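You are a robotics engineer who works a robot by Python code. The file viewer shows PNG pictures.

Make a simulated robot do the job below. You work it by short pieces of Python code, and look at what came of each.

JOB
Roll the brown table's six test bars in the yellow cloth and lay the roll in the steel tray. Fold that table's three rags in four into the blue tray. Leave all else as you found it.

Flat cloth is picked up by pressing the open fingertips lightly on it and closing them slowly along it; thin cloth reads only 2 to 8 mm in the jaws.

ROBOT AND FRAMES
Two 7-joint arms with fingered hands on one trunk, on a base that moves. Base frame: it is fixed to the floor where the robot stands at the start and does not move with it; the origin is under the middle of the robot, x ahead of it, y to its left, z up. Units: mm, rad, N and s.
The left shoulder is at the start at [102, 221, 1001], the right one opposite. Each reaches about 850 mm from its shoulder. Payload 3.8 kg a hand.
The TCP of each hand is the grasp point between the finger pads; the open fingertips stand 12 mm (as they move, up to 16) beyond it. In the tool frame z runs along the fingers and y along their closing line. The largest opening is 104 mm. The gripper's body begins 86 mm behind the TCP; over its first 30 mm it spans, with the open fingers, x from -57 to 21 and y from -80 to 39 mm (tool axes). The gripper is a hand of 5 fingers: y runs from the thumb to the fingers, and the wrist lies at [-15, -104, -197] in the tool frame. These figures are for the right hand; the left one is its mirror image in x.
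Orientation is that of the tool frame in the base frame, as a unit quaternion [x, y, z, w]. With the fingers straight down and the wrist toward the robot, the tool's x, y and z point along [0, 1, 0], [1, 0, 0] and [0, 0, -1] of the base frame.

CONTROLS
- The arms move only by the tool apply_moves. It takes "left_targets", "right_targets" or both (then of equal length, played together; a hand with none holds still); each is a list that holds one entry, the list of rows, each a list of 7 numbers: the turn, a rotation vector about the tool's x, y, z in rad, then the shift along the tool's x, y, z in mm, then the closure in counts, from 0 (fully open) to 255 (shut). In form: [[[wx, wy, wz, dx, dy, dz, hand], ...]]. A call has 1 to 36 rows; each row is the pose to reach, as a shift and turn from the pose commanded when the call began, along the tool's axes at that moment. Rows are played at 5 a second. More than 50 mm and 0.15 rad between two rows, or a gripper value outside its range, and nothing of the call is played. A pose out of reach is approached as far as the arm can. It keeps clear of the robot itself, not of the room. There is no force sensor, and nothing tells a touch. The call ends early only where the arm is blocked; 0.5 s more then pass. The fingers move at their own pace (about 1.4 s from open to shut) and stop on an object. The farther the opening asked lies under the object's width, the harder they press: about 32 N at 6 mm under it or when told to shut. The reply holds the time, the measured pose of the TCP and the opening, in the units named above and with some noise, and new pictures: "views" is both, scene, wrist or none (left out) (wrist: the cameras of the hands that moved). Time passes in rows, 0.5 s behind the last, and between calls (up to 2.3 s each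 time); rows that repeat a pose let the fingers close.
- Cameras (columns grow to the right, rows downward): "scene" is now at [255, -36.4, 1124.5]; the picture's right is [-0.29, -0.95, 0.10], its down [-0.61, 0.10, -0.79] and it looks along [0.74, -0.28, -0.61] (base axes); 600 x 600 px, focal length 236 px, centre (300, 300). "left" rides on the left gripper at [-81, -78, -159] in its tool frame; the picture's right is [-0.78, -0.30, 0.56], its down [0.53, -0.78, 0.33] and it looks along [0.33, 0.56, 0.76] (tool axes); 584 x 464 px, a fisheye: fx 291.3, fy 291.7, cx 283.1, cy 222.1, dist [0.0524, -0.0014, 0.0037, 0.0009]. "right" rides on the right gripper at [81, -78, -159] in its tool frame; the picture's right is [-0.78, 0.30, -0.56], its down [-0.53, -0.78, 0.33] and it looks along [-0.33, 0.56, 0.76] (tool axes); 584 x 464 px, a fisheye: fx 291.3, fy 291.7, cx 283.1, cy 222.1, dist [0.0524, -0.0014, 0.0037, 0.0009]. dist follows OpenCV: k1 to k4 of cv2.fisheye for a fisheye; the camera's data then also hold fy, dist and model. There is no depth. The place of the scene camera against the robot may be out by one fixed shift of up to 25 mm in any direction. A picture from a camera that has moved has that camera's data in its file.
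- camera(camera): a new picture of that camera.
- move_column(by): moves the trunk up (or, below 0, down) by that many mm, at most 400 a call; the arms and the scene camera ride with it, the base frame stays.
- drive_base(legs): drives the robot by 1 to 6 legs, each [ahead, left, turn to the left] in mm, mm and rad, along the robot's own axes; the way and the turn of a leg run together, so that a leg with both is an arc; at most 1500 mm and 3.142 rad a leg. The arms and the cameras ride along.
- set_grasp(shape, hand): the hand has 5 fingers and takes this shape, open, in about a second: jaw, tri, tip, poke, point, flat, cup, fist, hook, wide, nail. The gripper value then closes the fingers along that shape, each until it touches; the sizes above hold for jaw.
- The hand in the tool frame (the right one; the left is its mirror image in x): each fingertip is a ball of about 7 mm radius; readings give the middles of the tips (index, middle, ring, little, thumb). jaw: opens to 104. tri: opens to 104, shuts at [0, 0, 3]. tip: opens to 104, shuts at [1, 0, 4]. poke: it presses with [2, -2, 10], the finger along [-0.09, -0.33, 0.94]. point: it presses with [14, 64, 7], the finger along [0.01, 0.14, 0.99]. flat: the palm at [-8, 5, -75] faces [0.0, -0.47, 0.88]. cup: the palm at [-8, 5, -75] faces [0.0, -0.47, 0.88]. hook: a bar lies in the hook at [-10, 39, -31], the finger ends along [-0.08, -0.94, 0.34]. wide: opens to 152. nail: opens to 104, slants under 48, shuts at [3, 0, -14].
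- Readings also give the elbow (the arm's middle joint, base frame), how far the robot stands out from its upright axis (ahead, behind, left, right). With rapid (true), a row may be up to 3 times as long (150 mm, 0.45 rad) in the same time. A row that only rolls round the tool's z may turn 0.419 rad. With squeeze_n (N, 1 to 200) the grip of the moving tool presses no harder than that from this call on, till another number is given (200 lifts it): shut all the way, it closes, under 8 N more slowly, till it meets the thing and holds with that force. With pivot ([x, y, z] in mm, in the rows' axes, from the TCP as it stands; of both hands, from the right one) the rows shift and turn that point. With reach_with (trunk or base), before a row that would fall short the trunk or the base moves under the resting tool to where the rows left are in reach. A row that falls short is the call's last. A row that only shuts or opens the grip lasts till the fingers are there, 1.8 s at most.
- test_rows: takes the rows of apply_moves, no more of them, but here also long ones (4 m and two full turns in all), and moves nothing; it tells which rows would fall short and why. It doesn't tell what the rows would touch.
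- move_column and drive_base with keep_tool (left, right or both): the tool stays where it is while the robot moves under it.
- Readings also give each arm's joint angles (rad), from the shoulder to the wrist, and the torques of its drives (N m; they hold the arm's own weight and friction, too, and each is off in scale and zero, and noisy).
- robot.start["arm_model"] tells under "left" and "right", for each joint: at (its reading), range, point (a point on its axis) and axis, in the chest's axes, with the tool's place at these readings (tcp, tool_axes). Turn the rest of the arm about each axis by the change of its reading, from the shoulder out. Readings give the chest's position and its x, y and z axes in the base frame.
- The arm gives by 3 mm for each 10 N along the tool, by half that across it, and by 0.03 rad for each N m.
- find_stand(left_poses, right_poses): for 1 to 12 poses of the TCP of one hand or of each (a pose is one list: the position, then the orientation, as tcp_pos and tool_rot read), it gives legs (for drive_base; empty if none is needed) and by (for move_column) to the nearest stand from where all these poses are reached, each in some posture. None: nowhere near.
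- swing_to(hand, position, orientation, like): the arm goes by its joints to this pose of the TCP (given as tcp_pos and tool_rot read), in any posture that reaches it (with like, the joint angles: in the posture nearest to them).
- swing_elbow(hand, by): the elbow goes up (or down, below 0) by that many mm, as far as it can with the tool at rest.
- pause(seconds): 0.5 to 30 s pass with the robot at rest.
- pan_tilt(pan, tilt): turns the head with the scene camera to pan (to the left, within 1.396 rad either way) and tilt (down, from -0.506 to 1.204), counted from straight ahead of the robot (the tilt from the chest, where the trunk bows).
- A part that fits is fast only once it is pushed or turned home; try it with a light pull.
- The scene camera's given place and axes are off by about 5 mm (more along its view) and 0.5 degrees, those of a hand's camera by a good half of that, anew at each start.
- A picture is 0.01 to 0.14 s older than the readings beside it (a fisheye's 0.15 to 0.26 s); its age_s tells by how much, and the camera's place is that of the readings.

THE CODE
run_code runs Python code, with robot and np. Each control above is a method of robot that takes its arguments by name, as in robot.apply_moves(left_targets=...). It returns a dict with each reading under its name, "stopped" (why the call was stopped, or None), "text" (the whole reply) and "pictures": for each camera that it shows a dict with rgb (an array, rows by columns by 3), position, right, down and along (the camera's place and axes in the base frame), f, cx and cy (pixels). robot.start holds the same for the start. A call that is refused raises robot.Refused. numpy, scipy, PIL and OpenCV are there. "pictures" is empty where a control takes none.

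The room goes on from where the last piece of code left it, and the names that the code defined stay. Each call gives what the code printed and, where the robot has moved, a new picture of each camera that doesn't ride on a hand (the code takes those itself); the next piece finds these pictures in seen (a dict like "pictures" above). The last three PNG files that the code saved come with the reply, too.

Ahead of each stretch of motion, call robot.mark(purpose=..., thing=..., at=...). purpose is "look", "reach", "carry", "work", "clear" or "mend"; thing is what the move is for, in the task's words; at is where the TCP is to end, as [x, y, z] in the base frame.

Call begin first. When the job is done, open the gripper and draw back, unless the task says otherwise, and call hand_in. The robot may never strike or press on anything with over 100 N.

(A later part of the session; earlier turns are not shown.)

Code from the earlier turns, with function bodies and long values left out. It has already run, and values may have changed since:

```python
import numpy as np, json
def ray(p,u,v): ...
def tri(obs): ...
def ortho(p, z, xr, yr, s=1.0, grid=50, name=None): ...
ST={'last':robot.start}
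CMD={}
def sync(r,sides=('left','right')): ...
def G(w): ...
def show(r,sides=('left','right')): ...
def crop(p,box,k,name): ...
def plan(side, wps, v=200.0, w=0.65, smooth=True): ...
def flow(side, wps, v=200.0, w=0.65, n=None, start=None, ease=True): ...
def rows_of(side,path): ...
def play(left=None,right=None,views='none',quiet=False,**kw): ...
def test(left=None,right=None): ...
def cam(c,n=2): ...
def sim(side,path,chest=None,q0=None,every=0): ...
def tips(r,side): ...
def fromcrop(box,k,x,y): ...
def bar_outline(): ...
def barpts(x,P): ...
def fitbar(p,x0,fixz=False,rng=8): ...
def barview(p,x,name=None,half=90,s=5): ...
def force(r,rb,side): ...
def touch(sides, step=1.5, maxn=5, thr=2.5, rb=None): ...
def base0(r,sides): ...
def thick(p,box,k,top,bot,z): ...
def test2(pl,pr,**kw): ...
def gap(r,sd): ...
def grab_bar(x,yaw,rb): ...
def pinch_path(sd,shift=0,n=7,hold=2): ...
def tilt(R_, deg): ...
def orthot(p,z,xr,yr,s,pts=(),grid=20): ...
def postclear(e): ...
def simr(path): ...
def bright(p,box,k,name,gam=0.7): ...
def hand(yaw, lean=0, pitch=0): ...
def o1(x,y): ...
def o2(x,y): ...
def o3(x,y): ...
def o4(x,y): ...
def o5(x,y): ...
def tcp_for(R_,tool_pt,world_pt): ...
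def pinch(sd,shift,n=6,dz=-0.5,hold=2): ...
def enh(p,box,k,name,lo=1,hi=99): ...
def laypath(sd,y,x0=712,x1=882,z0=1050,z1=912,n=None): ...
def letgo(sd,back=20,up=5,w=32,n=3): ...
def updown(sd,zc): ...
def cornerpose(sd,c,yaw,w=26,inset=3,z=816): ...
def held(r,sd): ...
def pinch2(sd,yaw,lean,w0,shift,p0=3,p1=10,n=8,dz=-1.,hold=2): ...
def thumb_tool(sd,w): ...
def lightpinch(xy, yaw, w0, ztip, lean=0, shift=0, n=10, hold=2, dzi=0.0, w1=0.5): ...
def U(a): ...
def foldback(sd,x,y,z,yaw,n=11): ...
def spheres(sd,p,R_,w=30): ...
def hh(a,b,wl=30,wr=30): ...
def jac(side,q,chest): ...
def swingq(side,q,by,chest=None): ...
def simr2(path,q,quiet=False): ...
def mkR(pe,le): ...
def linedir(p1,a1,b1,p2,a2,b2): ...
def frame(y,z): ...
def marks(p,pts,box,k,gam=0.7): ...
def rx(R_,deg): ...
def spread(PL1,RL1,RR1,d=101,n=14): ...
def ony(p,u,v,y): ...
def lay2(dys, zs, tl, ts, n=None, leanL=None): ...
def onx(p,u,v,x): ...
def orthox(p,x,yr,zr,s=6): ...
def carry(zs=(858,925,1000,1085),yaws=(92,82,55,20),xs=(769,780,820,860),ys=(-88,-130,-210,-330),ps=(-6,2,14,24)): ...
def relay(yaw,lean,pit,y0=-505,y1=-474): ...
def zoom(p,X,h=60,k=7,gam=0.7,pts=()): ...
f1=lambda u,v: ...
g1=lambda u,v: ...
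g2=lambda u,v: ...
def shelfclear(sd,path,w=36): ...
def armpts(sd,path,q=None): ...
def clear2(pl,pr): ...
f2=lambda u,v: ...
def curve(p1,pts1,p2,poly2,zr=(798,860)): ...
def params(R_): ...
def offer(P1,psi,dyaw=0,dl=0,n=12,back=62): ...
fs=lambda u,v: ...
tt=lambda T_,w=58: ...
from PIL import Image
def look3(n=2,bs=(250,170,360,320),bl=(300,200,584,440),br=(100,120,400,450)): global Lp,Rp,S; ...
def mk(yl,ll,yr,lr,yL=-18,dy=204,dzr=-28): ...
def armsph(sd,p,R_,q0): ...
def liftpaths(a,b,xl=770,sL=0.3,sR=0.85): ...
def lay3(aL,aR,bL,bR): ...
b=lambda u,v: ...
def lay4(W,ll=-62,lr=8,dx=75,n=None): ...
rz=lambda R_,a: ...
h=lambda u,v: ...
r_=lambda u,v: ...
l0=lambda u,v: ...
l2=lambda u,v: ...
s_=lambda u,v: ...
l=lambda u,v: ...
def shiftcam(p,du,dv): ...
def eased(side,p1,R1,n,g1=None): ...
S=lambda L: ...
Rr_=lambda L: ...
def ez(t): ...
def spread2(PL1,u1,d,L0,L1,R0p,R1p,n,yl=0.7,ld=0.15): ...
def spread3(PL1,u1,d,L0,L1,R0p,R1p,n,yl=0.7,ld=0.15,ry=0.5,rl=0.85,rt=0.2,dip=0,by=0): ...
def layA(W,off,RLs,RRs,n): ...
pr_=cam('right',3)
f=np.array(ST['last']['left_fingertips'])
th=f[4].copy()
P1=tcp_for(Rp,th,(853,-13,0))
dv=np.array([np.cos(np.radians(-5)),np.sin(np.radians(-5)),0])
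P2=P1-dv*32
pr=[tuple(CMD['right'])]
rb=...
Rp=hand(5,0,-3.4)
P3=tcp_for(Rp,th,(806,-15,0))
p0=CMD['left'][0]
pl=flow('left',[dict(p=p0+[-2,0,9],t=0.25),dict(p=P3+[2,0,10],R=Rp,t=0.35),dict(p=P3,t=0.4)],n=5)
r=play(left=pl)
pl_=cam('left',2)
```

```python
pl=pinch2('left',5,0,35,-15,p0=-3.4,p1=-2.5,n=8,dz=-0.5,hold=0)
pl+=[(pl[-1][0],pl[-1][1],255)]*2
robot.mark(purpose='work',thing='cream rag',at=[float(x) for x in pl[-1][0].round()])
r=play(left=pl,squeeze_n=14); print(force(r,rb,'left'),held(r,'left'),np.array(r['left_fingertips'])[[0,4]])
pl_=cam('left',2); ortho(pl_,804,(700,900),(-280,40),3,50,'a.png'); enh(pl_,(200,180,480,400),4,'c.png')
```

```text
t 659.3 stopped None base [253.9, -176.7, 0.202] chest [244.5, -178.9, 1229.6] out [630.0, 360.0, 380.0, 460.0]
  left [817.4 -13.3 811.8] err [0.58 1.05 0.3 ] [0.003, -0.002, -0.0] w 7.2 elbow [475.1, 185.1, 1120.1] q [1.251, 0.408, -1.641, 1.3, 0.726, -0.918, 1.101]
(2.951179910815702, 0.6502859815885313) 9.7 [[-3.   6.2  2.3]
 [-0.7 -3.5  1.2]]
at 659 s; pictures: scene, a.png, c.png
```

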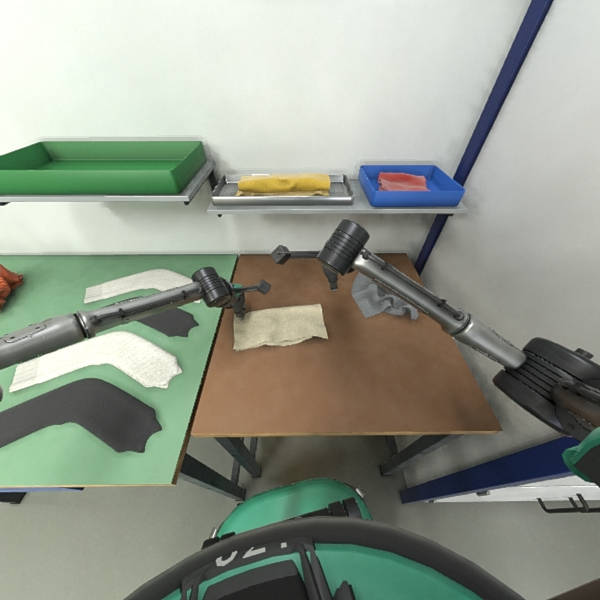

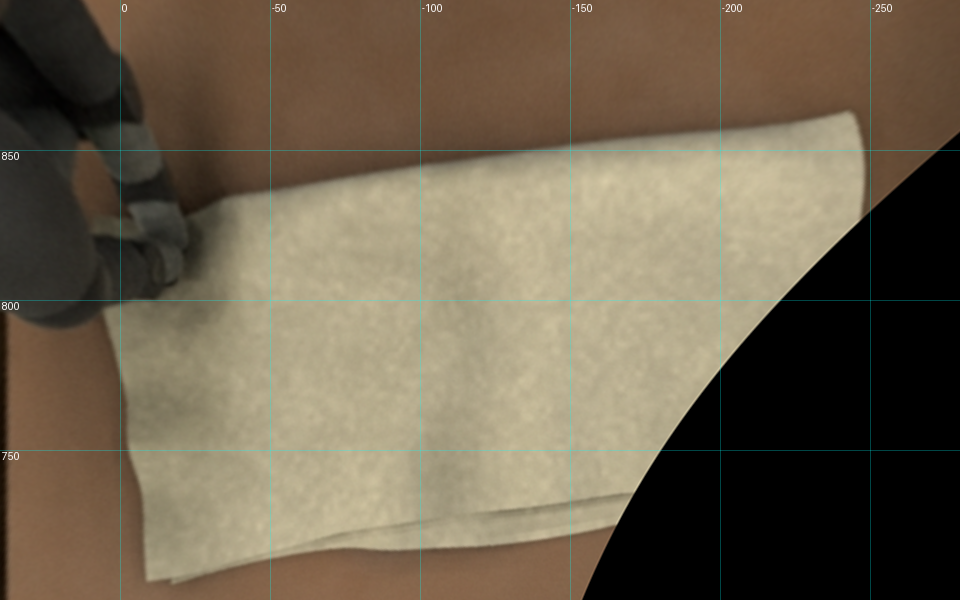

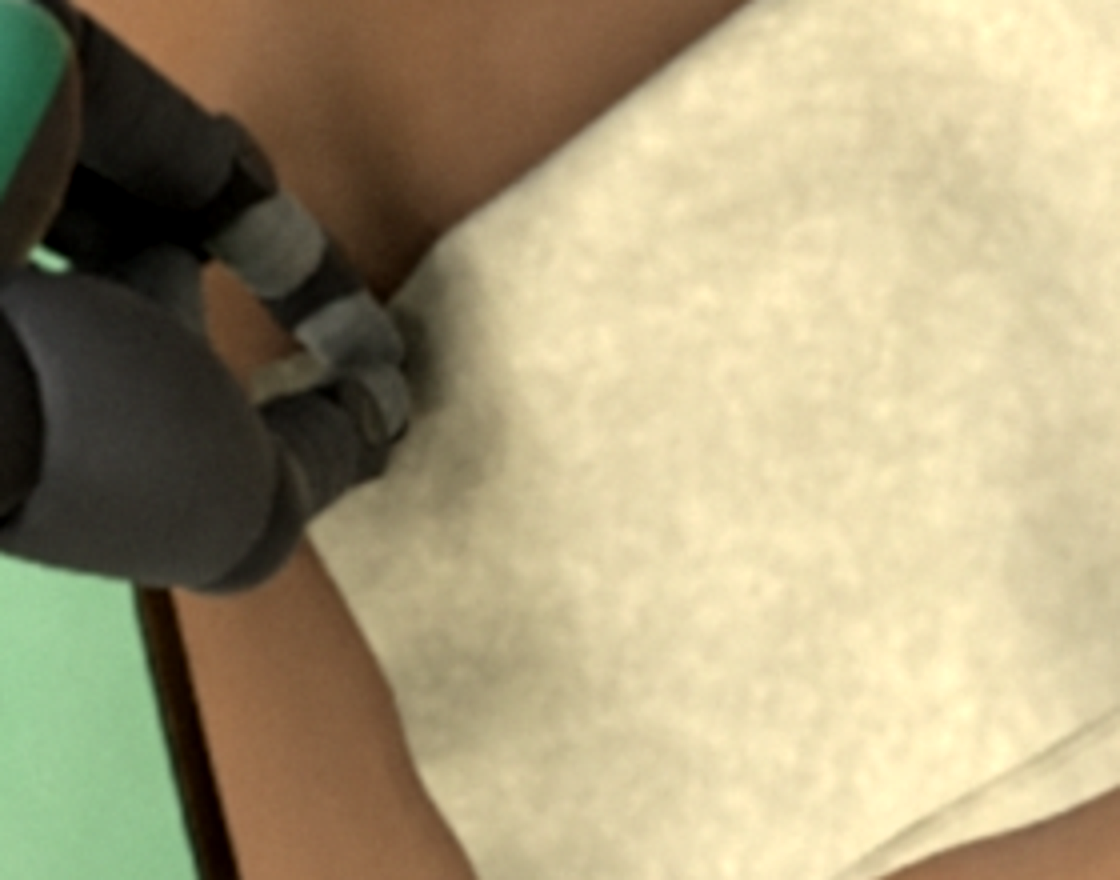

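```python
r=ST['last']
for y,yaw,tl in ((-430,0,45),(-430,20,45),(-380,20,45),(-330,30,45),(-430,10,30),(-300,0,30),(-300,20,30)):
    R1=hand(yaw,0,tl)
    a=flow('right',[dict(p=(700,-280,870),R=hand(-15,0,30)),dict(p=(560,(y-280)/2-40,850),R=hand(yaw/2-8,0,(30+tl)/2)),dict(p=(495,y,803),R=R1)])
    print(y,yaw,tl); simr(a)
    t=robot.test_rows(right_targets=[rows_of('right',a)])['text']; print('   ',[l for l in t.split('\n') if 'fingertips' not in l])
```

```text
-430 0 45
post clearance of the elbow centre 53 at [ 390.69 -589.41 1023.68] end elbow [ 341.31 -657.65 1112.94] q [-0.34, 1.24, -1.3, 2.08, -1.5, -1.65, 2.35] err 0.1
    ['every row is in reach']
-430 20 45
post clearance of the elbow centre 49 at [ 387.49 -605.18 1039.58] end elbow [ 361.85 -669.72 1153.78] q [-0.33, 1.41, -1.3, 2.02, -1.72, -1.46, 2.52] err 0.1
    ['every row is in reach']
-380 20 45
post clearance of the elbow centre 49 at [ 388.68 -600.95 1035.16] end elbow [ 354.35 -662.55 1127.98] q [-0.28, 1.31, -1.32, 2.07, -1.7, -1.4, 2.38] err 0.0
    ['every row is in reach']
-330 30 45
post clearance of the elbow centre 49 at [ 385.15 -610.72 1045.44] end elbow [ 358.49 -658.94 1119.62] q [-0.21, 1.29, -1.33, 2.09, -1.78, -1.23, 2.35] err 0.0
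    ['every row is in reach']
-430 10 30
post clearance of the elbow centre 49 at [ 392.14 -594.41 1029.23] end elbow [ 373.58 -673.45 1179.  ] q [-0.36, 1.5, -1.25, 2.26, -1.36, -1.36, 2.36] err 0.0
    ['every row is in reach']
-300 0 30
post clearance of the elbow centre 55 at [ 389.1  -588.98 1022.77] end elbow [ 331.65 -618.71 1046.25] q [-0.2, 0.98, -1.32, 2.28, -1.22, -1.53, 1.88] err 0.0
    ["right hand would fall short: row 10 (row 10: the arm would meet the robot's body; short by 32.0 mm and 0.052 rad; the last pose is in reach with the trunk moved by 50.0 mm; with reach_with the robot looks for a place from which the rows are in reach)"]
-300 20 30
post clearance of the elbow centre 49 at [ 387.17 -603.7  1037.78] end elbow [ 354.85 -651.97 1102.6 ] q [-0.2, 1.22, -1.3, 2.31, -1.32, -1.19, 1.96] err 0.0
    ['every row is in reach']
at 659 s; pictures: scene
```

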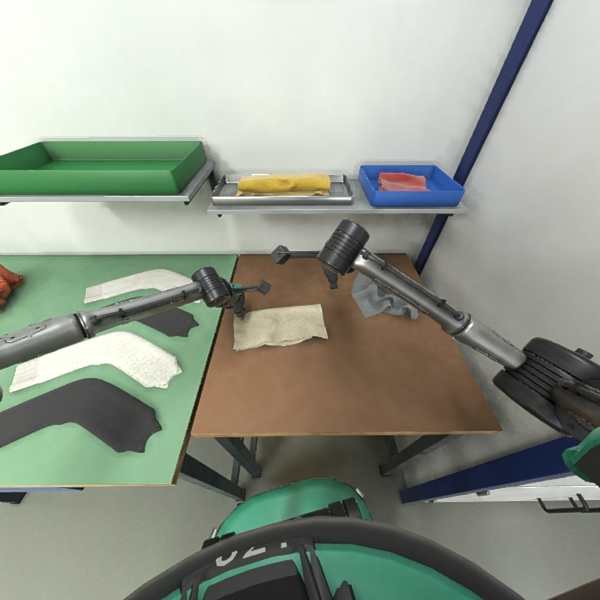

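```python
th20=np.array([0.3,-18,2.3])
Rd=hand(-62,0,10); Re=hand(-62,0,10)
A=tcp_for(Rd,th20,(775,-49,809.8)); B=tcp_for(Re,th20,(525,-185,809.8))
p0=CMD['left'][0]
pa=flow('left',[dict(p=p0+[0,0,10],g=G(8),t=0.3),dict(p=A+[5,3,20],R=Rd,g=G(20)),dict(p=A,t=0.5)],w=0.7)
pb=[(A+(B-A)*(0.5*ez(t)+0.5*t),Rd,G(20)) for t in np.linspace(0,1,15)[1:]]
print(len(pa),A,B); sim('left',pa+pb); pr=[tuple(CMD['right'])]; print(clear2(pa+pb,pr)); test2(pa+pb,pr)
# the right hand's grip at the edge, emulated 200 mm farther out
off=np.array([196,40,0])
for tl in (45,60):
    a=flow('right',[dict(p=np.array([450,-190,850])+off,R=hand(0,0,tl)),dict(p=np.array([490,-190,803])+off)])
    simr(a); t=robot.test_rows(right_targets=[rows_of('right',a)])['text']; print('   ',[l for l in t.split('\n') if 'fingertips' not in l])
# table edge
ps=cam('scene',2); ortho(ps,800,(470,620),(-400,50),2.2,50,'a.png')
```

```text
13 [782.87 -64.44 815.19] [ 532.87 -200.44  815.19]
left end elbow [ 385.19  235.49 1057.35] wrist [481.72 -72.36 991.27] q [0.89, 0.66, -1.66, 2.11, 0.48, -0.65, 0.42] worst 0.2 min-y elbow [ 474.72  186.48 1122.86]
([63, 59, 59, 61, 67, 75, 85, 97, 109, 123, 129, 134, 140, 139, 138, 137, 129, 124, 121, 121, 124, 126, 132, 139, 148, 156, 163], -569)
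27 every row is in reach
post clearance of the elbow centre 109 at [ 492.78 -512.76 1019.59] end elbow [ 438.18 -476.3   970.31] q [0.39, 0.48, -1.39, 1.74, -1.04, -1.47, 1.79] err 0.0
    ['every row is in reach']
post clearance of the elbow centre 107 at [ 491.48 -515.19 1020.04] end elbow [ 436.28 -455.82  963.33] q [0.4, 0.41, -1.48, 1.52, -1.31, -1.57, 1.97] err 0.0
    ['every row is in reach']
at 659 s; pictures: scene, a.png
```

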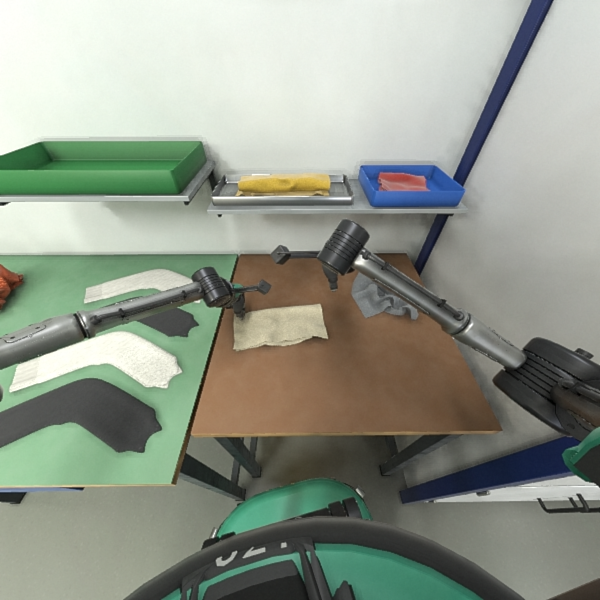

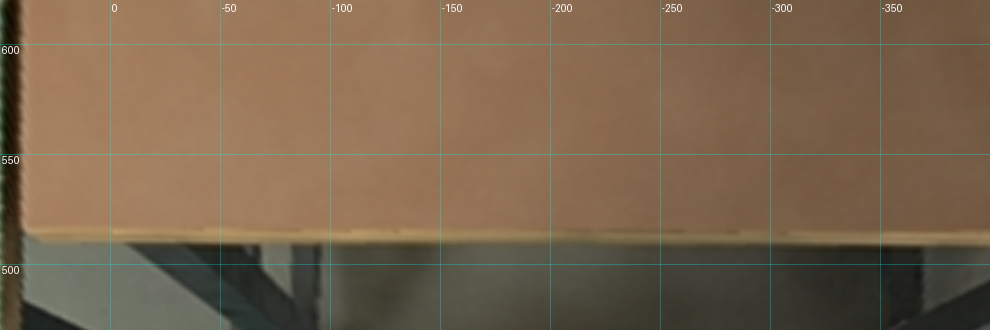

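```python
robot.mark(purpose='mend',thing='cream rag',at=[float(x) for x in A.round()])
r=play(left=pa); print(force(r,rb,'left'),tips(r,'left')[[0,4]])
pl_=cam('left',2); ortho(pl_,804,(680,900),(-280,40),3,50,'a.png')
```

```text
t 662.4 stopped None base [253.9, -176.7, 0.202] chest [244.4, -178.5, 1229.8] out [600.0, 360.0, 400.0, 460.0]
  left [783.5 -63.3 815. ] err [ 0.63  1.14 -0.19] [0.002, 0.004, 0.003] w 18.8 elbow [452.1, 202.2, 1099.0] q [1.138, 0.485, -1.492, 1.196, 1.885, -0.637, -0.962]
(-2.2726132458004895, 0.5602798814383655) [[792.11 -78.69 814.01]
 [775.01 -48.05 809.12]]
at 662 s; pictures: scene, a.png
```

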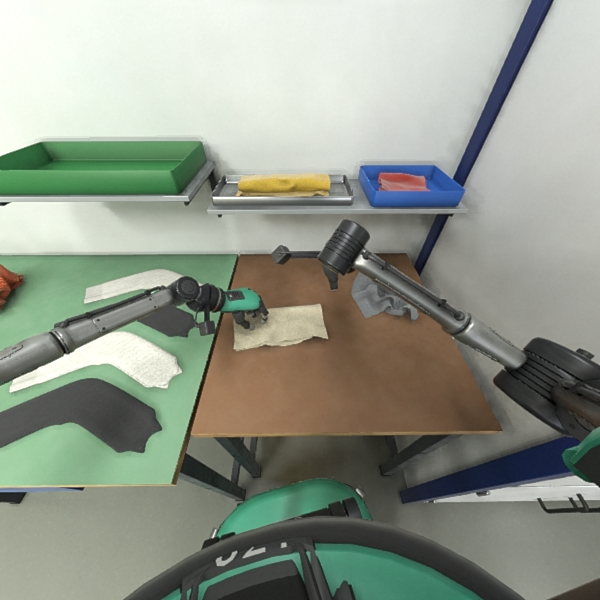

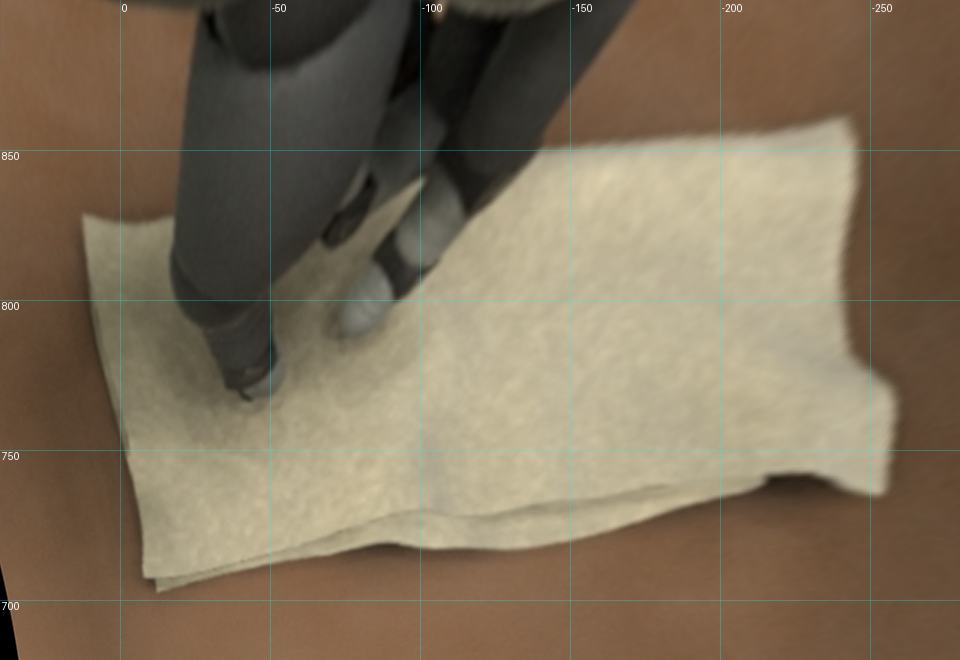

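```python
rb2=r
r=play(left=[(A-[0,0,1.5],Rd,G(20))]); print(force(r,rb2,'left'),tips(r,'left')[[0,4]])
```

```text
t 662.8 stopped None base [253.9, -176.7, 0.202] chest [244.2, -178.5, 1229.8] out [600.0, 360.0, 400.0, 460.0]
  left [783.9 -63.3 814.9] err [1.03 1.14 1.21] [0.002, 0.004, 0.003] w 19.0 elbow [453.1, 200.9, 1098.8] q [1.136, 0.483, -1.491, 1.192, 1.883, -0.637, -0.962]
(0.9261136790556169, 0.5609809681462105) [[792.51 -78.69 813.91]
 [775.41 -48.05 809.02]]
at 663 s; pictures: scene
```

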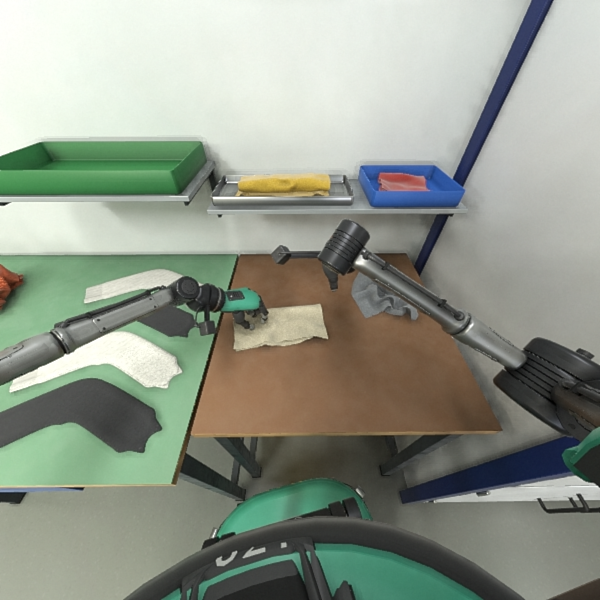

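```python
A1=A-[0,0,1.5]; B=tcp_for(Re,th20,(530,-185,809.8))-[0,0,1.5]
M=A1+(B-A1)*0.62
pb=[(A1+(M-A1)*(0.5*ez(t)+0.5*t),Rd,G(20)) for t in np.linspace(0,1,10)[1:]]
robot.mark(purpose='work',thing='cream rag',at=[float(x) for x in B.round()])
r=play(left=pb); print(force(r,rb2,'left'),tips(r,'left')[[0,4]])
ps=cam('scene',2); pl_=cam('left',2); ortho(pl_,804,(480,860),(-330,40),2.5,50,'a.png')
```

```text
t 665.0 stopped None base [253.9, -176.7, 0.202] chest [244.3, -178.5, 1229.3] out [560.0, 360.0, 440.0, 460.0]
  left [ 632.2 -147.4  814.7] err [1.23 1.36 1.01] [-0.0, 0.006, 0.001] w 19.9 elbow [419.9, 244.2, 1107.0] q [1.148, 0.667, -1.737, 1.859, 0.993, -0.436, 0.061]
(1.2757174367135489, 0.525079196132136) [[ 640.84 -162.78  813.75]
 [ 623.69 -132.18  808.78]]
at 665 s; pictures: scene, a.png
```

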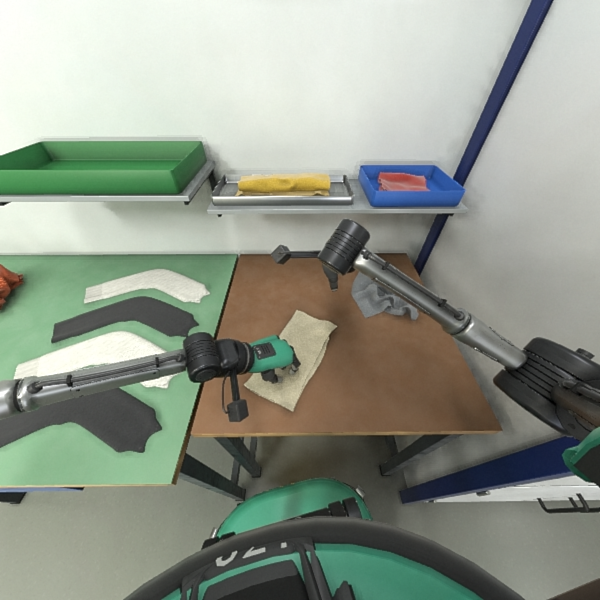

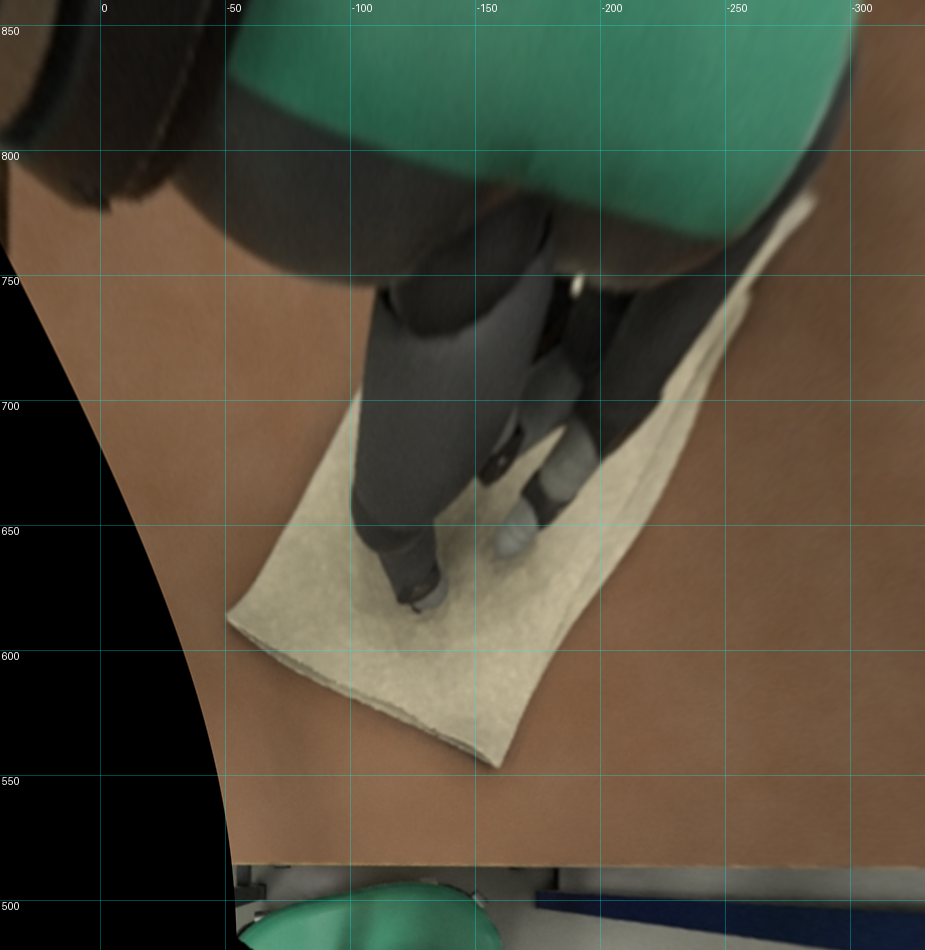

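```python
B=tcp_for(Re,th20,(526,-191,809.8))-[0,0,1.5]; M=CMD['left'][0]
pb=[(M+(B-M)*(0.5*ez(t)+0.5*t),Rd,G(20)) for t in np.linspace(0,1,8)[1:]]
if test2(pb,[tuple(CMD['right'])]):
    r=play(left=pb); print(force(r,rb2,'left'),tips(r,'left')[[0,4]])
    ps=cam('scene',2); pl_=cam('left',2); pr_=cam('right',2); ortho(pl_,804,(440,760),(-330,-50),3,50,'a.png'); ortho(ps,804,(440,760),(-330,-50),3,50,'b.png')
```

```text
7 every row is in reach
t 666.8 stopped None base [253.9, -176.7, 0.202] chest [244.4, -178.6, 1229.3] out [560.0, 360.0, 430.0, 460.0]
  left [ 534.7 -206.1  814.8] err [0.83 0.34 1.11] [-0.002, 0.005, 0.003] w 19.6 elbow [382.1, 230.0, 1049.0] q [0.853, 0.646, -1.621, 2.101, 0.476, -0.674, 0.382]
(0.3081451330573966, 0.5467681590041313) [[ 543.31 -221.5   813.89]
 [ 526.22 -190.87  808.84]]
at 668 s; pictures: scene, a.png, b.png
```

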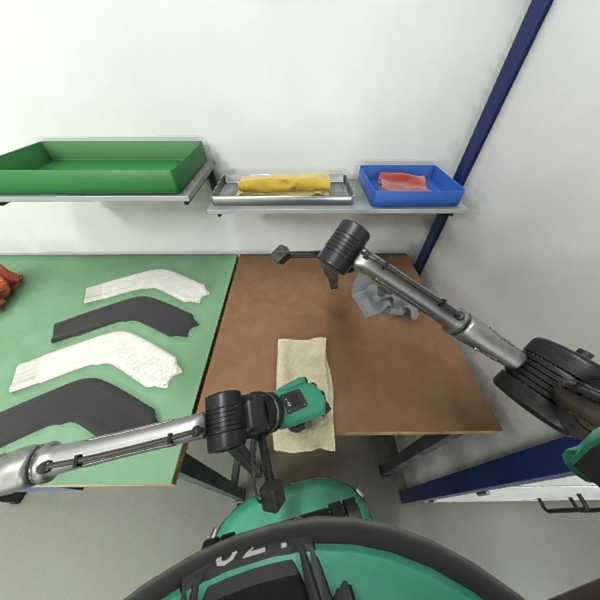

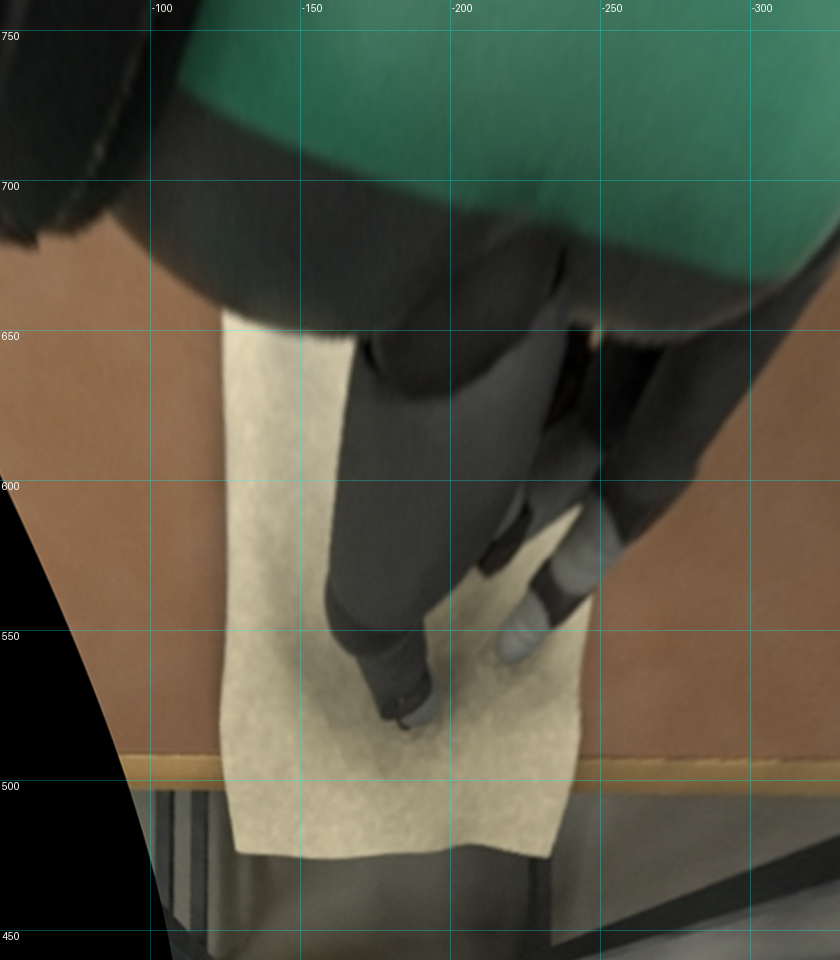

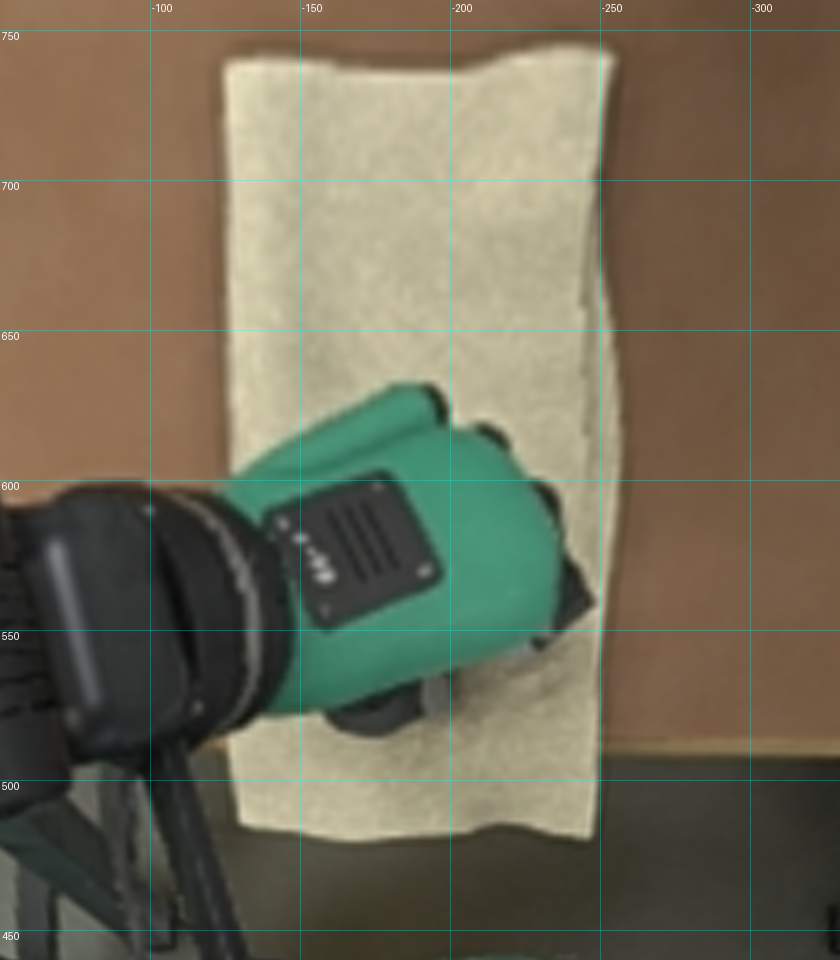

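```python
p0=CMD['left'][0]
pl=flow('left',[dict(p=p0+[2,3,30],t=0.35),dict(p=(600,-70,900)),dict(p=(670,30,930),R=hand(-50,0,15),g=G(30))],v=190,n=14)
RS=hand(0,0,55)
pr=flow('right',[dict(p=(770,-255,940),R=hand(-8,4,20)),dict(p=(700,-215,890),R=hand(-4,0,42)),dict(p=(650,-188,856),R=RS,g=G(30))],v=150,n=14)
c=clear2(pl,pr); m=simr(pr); print(c, hh(pl[-1],pr[-1])); ok=test2(pl,pr)
```

```text
post clearance of the elbow centre 81 at [ 441.31 -541.11 1004.46] end elbow [ 399.41 -518.21  974.29] q [0.21, 0.61, -1.33, 1.93, -1.33, -1.51, 1.77] err 0.0
([142, 115, 86, 59, 22, -10, -32, -7, 29, 66, 103, 132, 153, 173], -601) (174, 2, 5, 914, 823)
14 every row is in reach
at 668 s; pictures: scene
```

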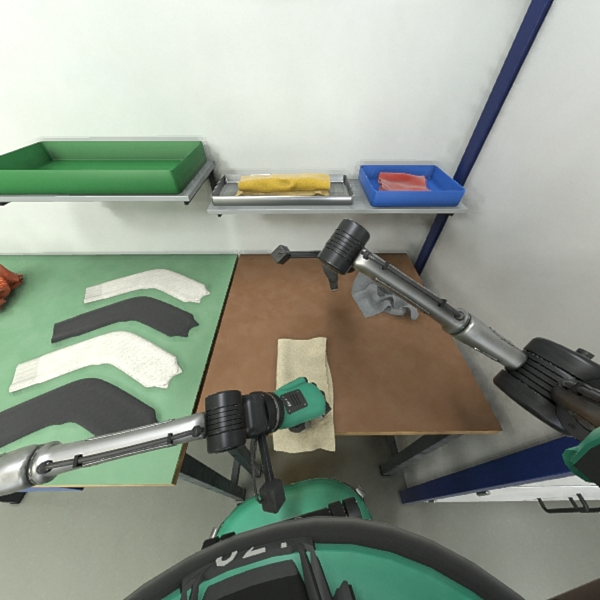

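```python
pl=flow('left',[dict(p=p0+[2,3,30],t=0.35),dict(p=(600,-70,900)),dict(p=(690,20,940),R=hand(-50,0,15),g=G(30))],v=230)
pr=[tuple(CMD['right'])]
c=clear2(pl,pr); print(c)
if min(c[0])>20 and test2(pl,pr):
    robot.mark(purpose='clear',thing='cream rag',at=[690,20,940])
    r=play(left=pl)
    h=0.202; dw=np.array([-215.,25.]); leg=[float(dw@[np.cos(h),np.sin(h)]),float(dw@[-np.sin(h),np.cos(h)]),0.]
    print(leg)
    robot.mark(purpose='reach',thing='cream rag',at=[585,-237,955])
    r=robot.drive_base(legs=[leg]); ST['last']=r; sync(r); show(r)
```

```text
([155, 149, 137, 117, 101, 98, 103, 109, 118, 130], -569)
10 every row is in reach
t 670.1 stopped None base [253.9, -176.7, 0.202] chest [244.4, -178.6, 1230.5] out [560.0, 360.0, 540.0, 460.0]
  left [691.1  20.6 939.6] err [ 1.1  0.6 -0.4] [0.001, -0.005, -0.003] w 30.8 elbow [333.1, 318.9, 1174.9] q [1.283, 1.112, -1.531, 1.944, 1.684, -0.504, -0.452]
[-205.61273841945246, 67.62693102347481, 0.0]
t 672.4 stopped None base [44.6, -153.0, 0.201] chest [33.0, -153.2, 1230.5] out [570.0, 370.0, 540.0, 460.0]
  left [479.3  46.  939.5] err [0. 0. 0.] [0.0, 0.0, 0.0] w 30.8 elbow [121.0, 344.0, 1176.1] q [1.285, 1.114, -1.532, 1.948, 1.677, -0.503, -0.447]
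  right [ 589.1 -236.9  952.8] err [0. 0. 0.] [0.0, 0.0, 0.0] w 31.9 elbow [296.0, -485.1, 1033.2] q [0.637, 0.632, -0.716, 2.009, 0.134, -1.656, 0.953]
at 672 s; pictures: scene
```

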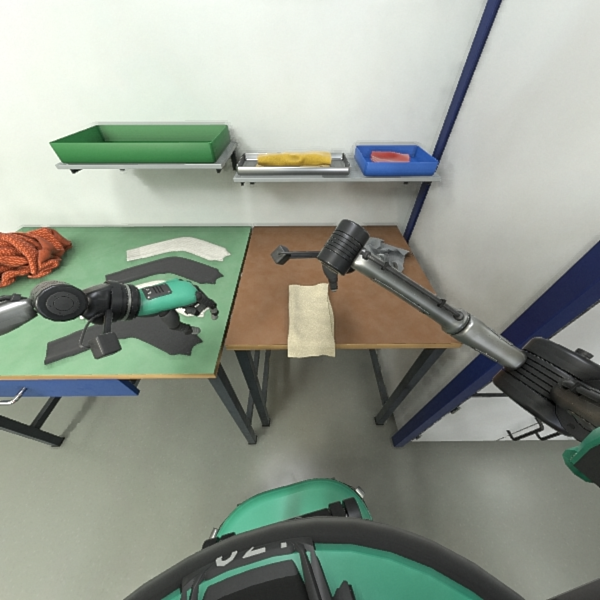

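```python
ps=cam('scene',3); pr_=cam('right',3); pl_=cam('left',3)
ortho(ps,803,(440,600),(-290,-90),4,20,'a.png'); ortho(pr_,803,(440,600),(-290,-90),4,20,'b.png'); crop(pl_,(292,0,584,232),4,'c.png')
print(pr_['position'],pl_['position'],ps['position'])
```

```text
[ 501.21 -129.23 1088.77] [ 340.15   85.09 1072.62] [ 170.13 -151.21 1332.13]
at 672 s; pictures: a.png, b.png, c.png
```

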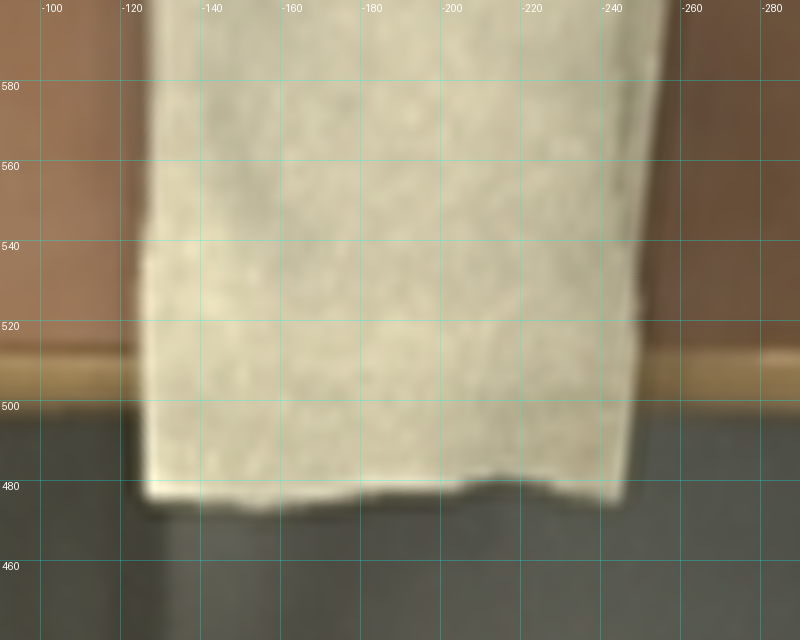

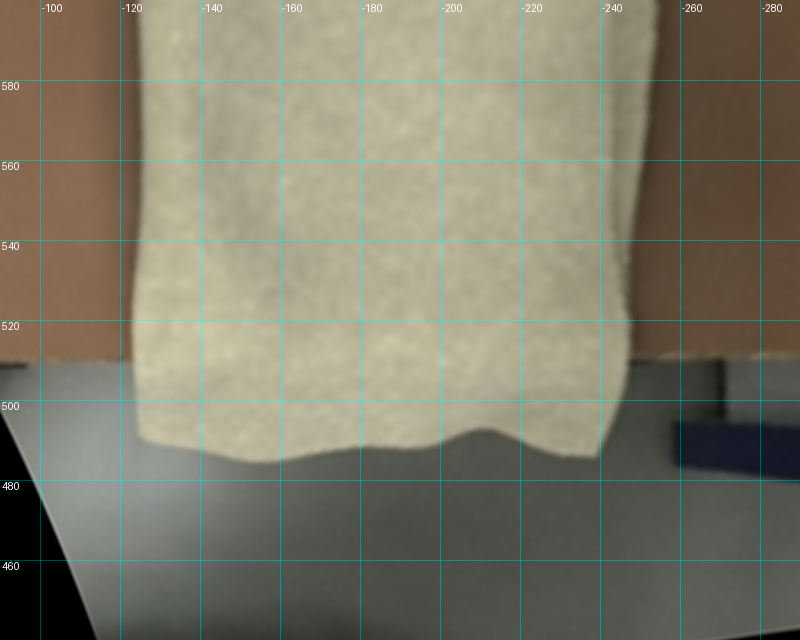

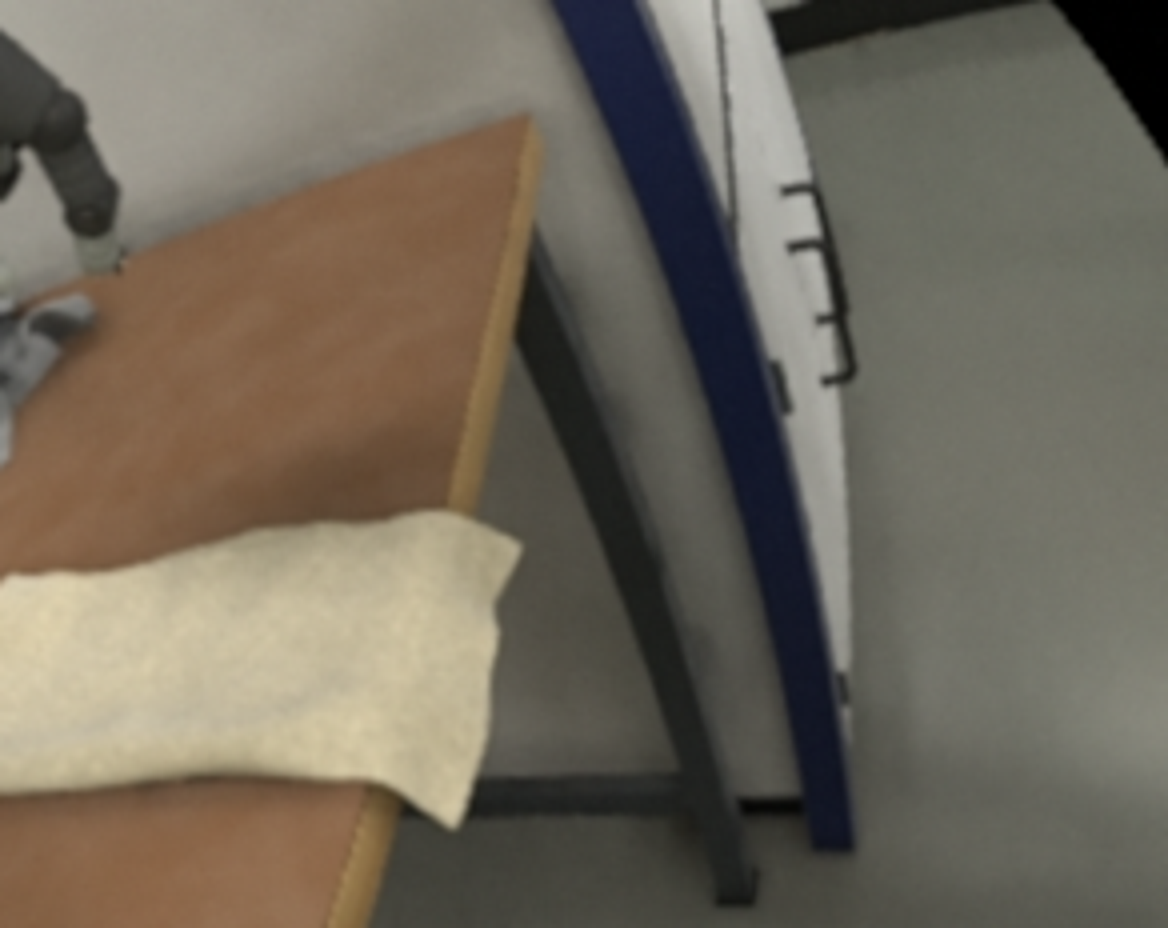

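```python
RS=hand(0,0,65); thS=lambda w:np.array([-0.4,-(w+15)/2,2.8])
Pg=tcp_for(RS,thS(52),(462,-186,758)); print(Pg)
pr=flow('right',[dict(p=(505,-210,905),R=hand(-4,3,30)),dict(p=(456,-190,835),R=hand(0,0,55),g=G(52)),dict(p=Pg,R=RS,v=110)],v=190)
pl=[tuple(CMD['left'])]
c=clear2(pl,pr); m=simr(pr); print(c)
nxt=flow('right',[dict(p=tcp_for(RS,thS(52),(497,-186,758)))],start=pr[-1])
if min(c[0])>20 and m>105 and test2(pl,pr+nxt):
    robot.mark(purpose='reach',thing='cream rag',at=[float(x) for x in Pg.round()])
    r=play(right=pr); tp=tips(r,'right'); print(tp.round(0))
    ps=cam('scene',2); pr_=cam('right',2); pl_=cam('left',2)
    Image.fromarray(marks(pr_,[tp[0],tp[4],(510,-186,800),(510,-186,776),(488,-186,782)],(120,120,400,400),4,0.7)).save('b.png')
    Image.fromarray(marks(pl_,[tp[0],tp[4],(510,-250,800),(510,-120,800),(488,-186,782)],(340,80,520,260),5,0.8)).save('c.png')
```

```text
[ 473.62 -185.6   789.54]
post clearance of the elbow centre 202 at [ 271.01 -502.03 1022.06] end elbow [ 188.94 -465.83  963.45] q [0.23, 0.51, -1.32, 1.49, -1.52, -1.51, 2.11] err 0.0
([121, 129, 147, 162, 185, 192, 195, 200, 206], -584)
10 every row is in reach
t 674.8 stopped None base [44.7, -153.0, 0.201] chest [32.0, -153.0, 1230.2] out [520.0, 370.0, 540.0, 410.0]
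  right [ 473.1 -185.1  789.9] err [-0.52  0.5   0.36] [-0.004, 0.001, -0.001] w 50.7 elbow [190.1, -465.8, 963.9] q [0.236, 0.506, -1.328, 1.489, -1.52, -1.517, 2.114]
[[ 490. -185.  818.]
 [ 428. -194.  805.]
 [ 421. -210.  806.]
 [ 414. -222.  809.]
 [ 461. -186.  758.]]
at 675 s; pictures: scene, b.png, c.png
```

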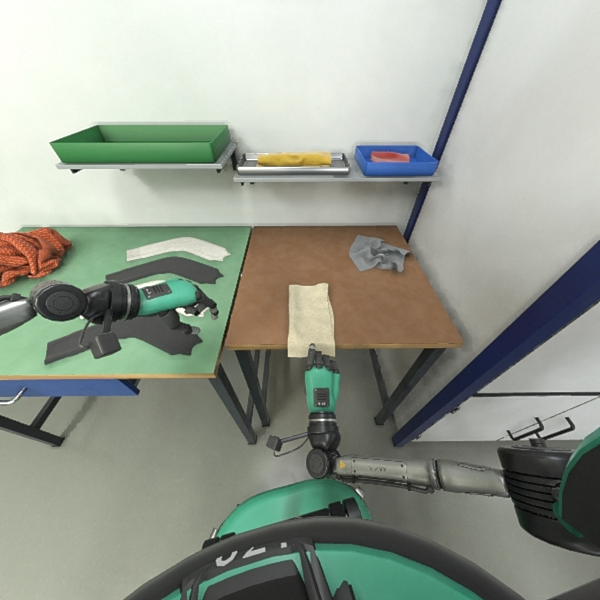

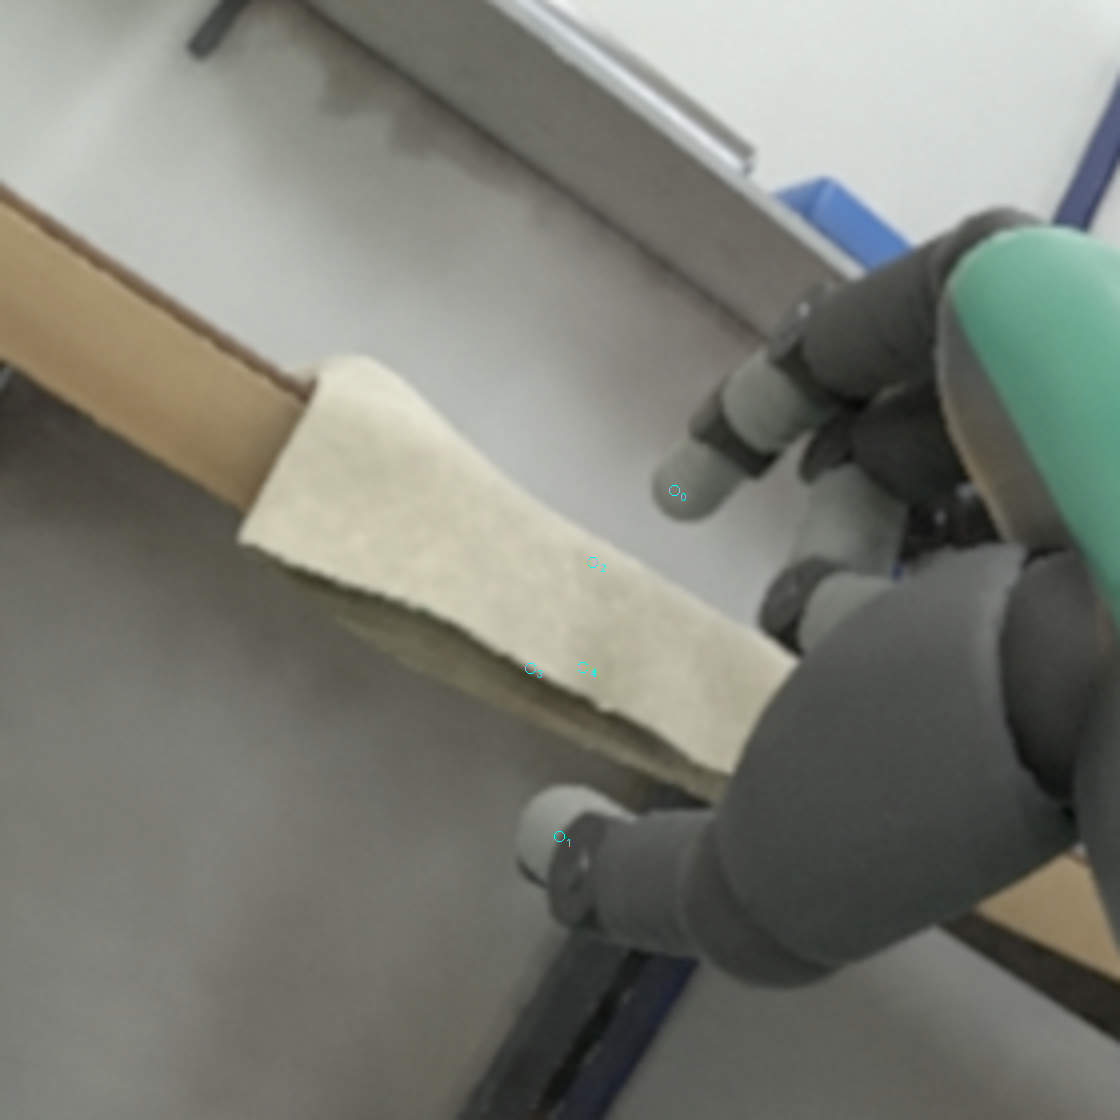

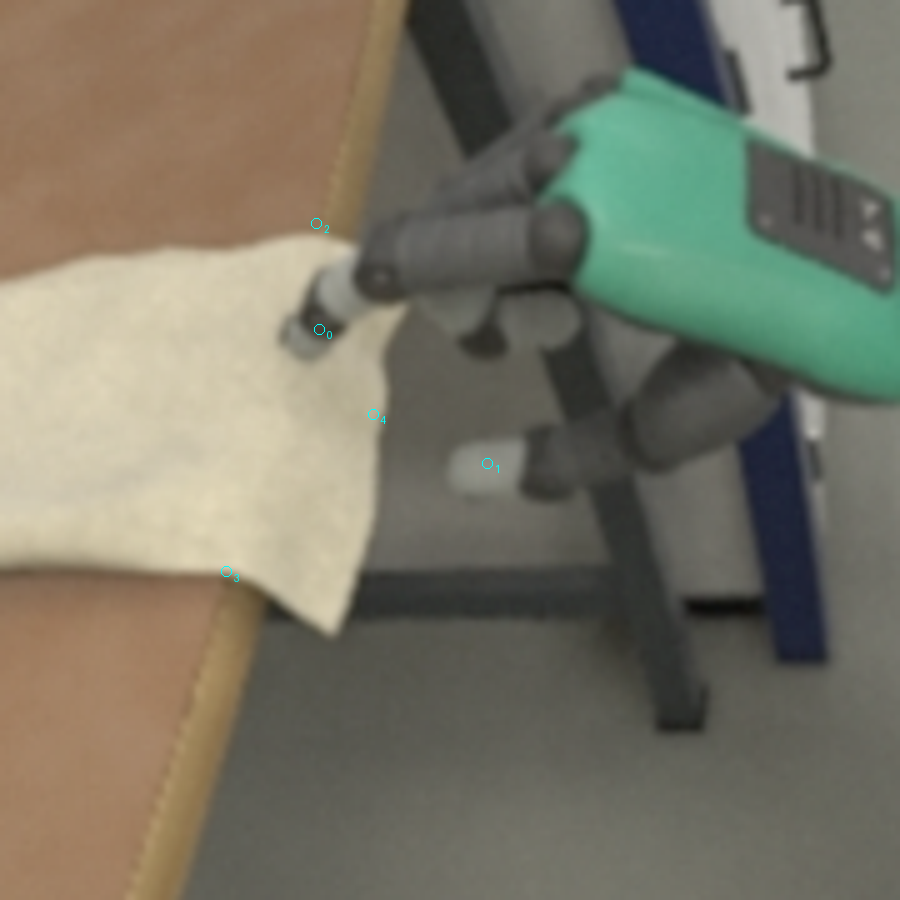

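```python
Image.fromarray(marks(ps,[tp[0],tp[4],(510,-260,800),(510,-110,800),(488,-186,782)],(275,325,350,385),14,0.8)).save('a.png')
pl2=shiftcam(pl_,-3.2,1.0); pr2_=shiftcam(pr_,2.5,-1.2)
Lp=lambda x,y:(340+x/5-.4,80+y/5-.4); Rp_=lambda x,y:(120+x/4-.37,120+y/4-.37)
print('fold corner',tri([(pl2,*Lp(335,637)),(pr2_,*Rp_(240,543))]))
e=curve(pr2_,[Rp_(0,207),Rp_(150,300),Rp_(303,397)],pl2,[Lp(127,900),Lp(175,740),Lp(228,590),Lp(330,225),Lp(375,0)],zr=(790,812)) 
def onx(p,u,v,x):
    o,d=ray(p,u,v); return o+d*(x-o[0])/d[0]
for x in (502,506,510):
    print(x,'right top',onx(pr2_,*Rp_(303,397),x).round(1),'under',onx(pr2_,*Rp_(243,508),x).round(1),'left top',onx(pl2,*Lp(228,590),x).round(1),onx(pl2,*Lp(330,225),x).round(1),'under',onx(pl2,*Lp(258,620),x).round(1))
print('top layer edge',curve(pl2,[Lp(378,470),Lp(385,400),Lp(385,350)],pr2_,[Rp_(240,543),Rp_(430,610),Rp_(600,705),Rp_(730,772)],zr=(760,810)).round(0))
for x in (492,500): print('bottom layer',x,[onx(pr2_,*Rp_(*q),x).round(0) for q in ((450,690),(560,738),(660,780))])
```

```text
fold corner (array([ 486.71, -122.27,  769.18]), [0.4, 0.4])
502 right top [ 502.  -120.1  795.1] under [ 502.  -121.4  773.3] left top [ 502.  -113.4  802.9] [ 502.  -253.1  796.7] under [ 502.  -117.1  784.3]
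506 right top [ 506.  -120.4  795.3] under [ 506.  -121.7  773.1] left top [ 506.  -118.3  796.3] [ 506.  -261.4  789.9] under [ 506.  -122.1  777.2]
510 right top [ 510.  -120.7  795.4] under [ 510.  -122.1  772.8] left top [ 510.  -123.2  789.6] [ 510.  -269.7  783.1] under [ 510.  -127.1  770.1]
top layer edge [[ 481. -172.  776.]
 [ 483. -197.  776.]
 [ 486. -217.  776.]]
bottom layer 492 [array([ 492., -167.,  765.]), array([ 492., -190.,  767.]), array([ 492., -212.,  769.])]
bottom layer 500 [array([ 500., -170.,  764.]), array([ 500., -193.,  766.]), array([ 500., -216.,  768.])]
at 675 s; pictures: a.png
```

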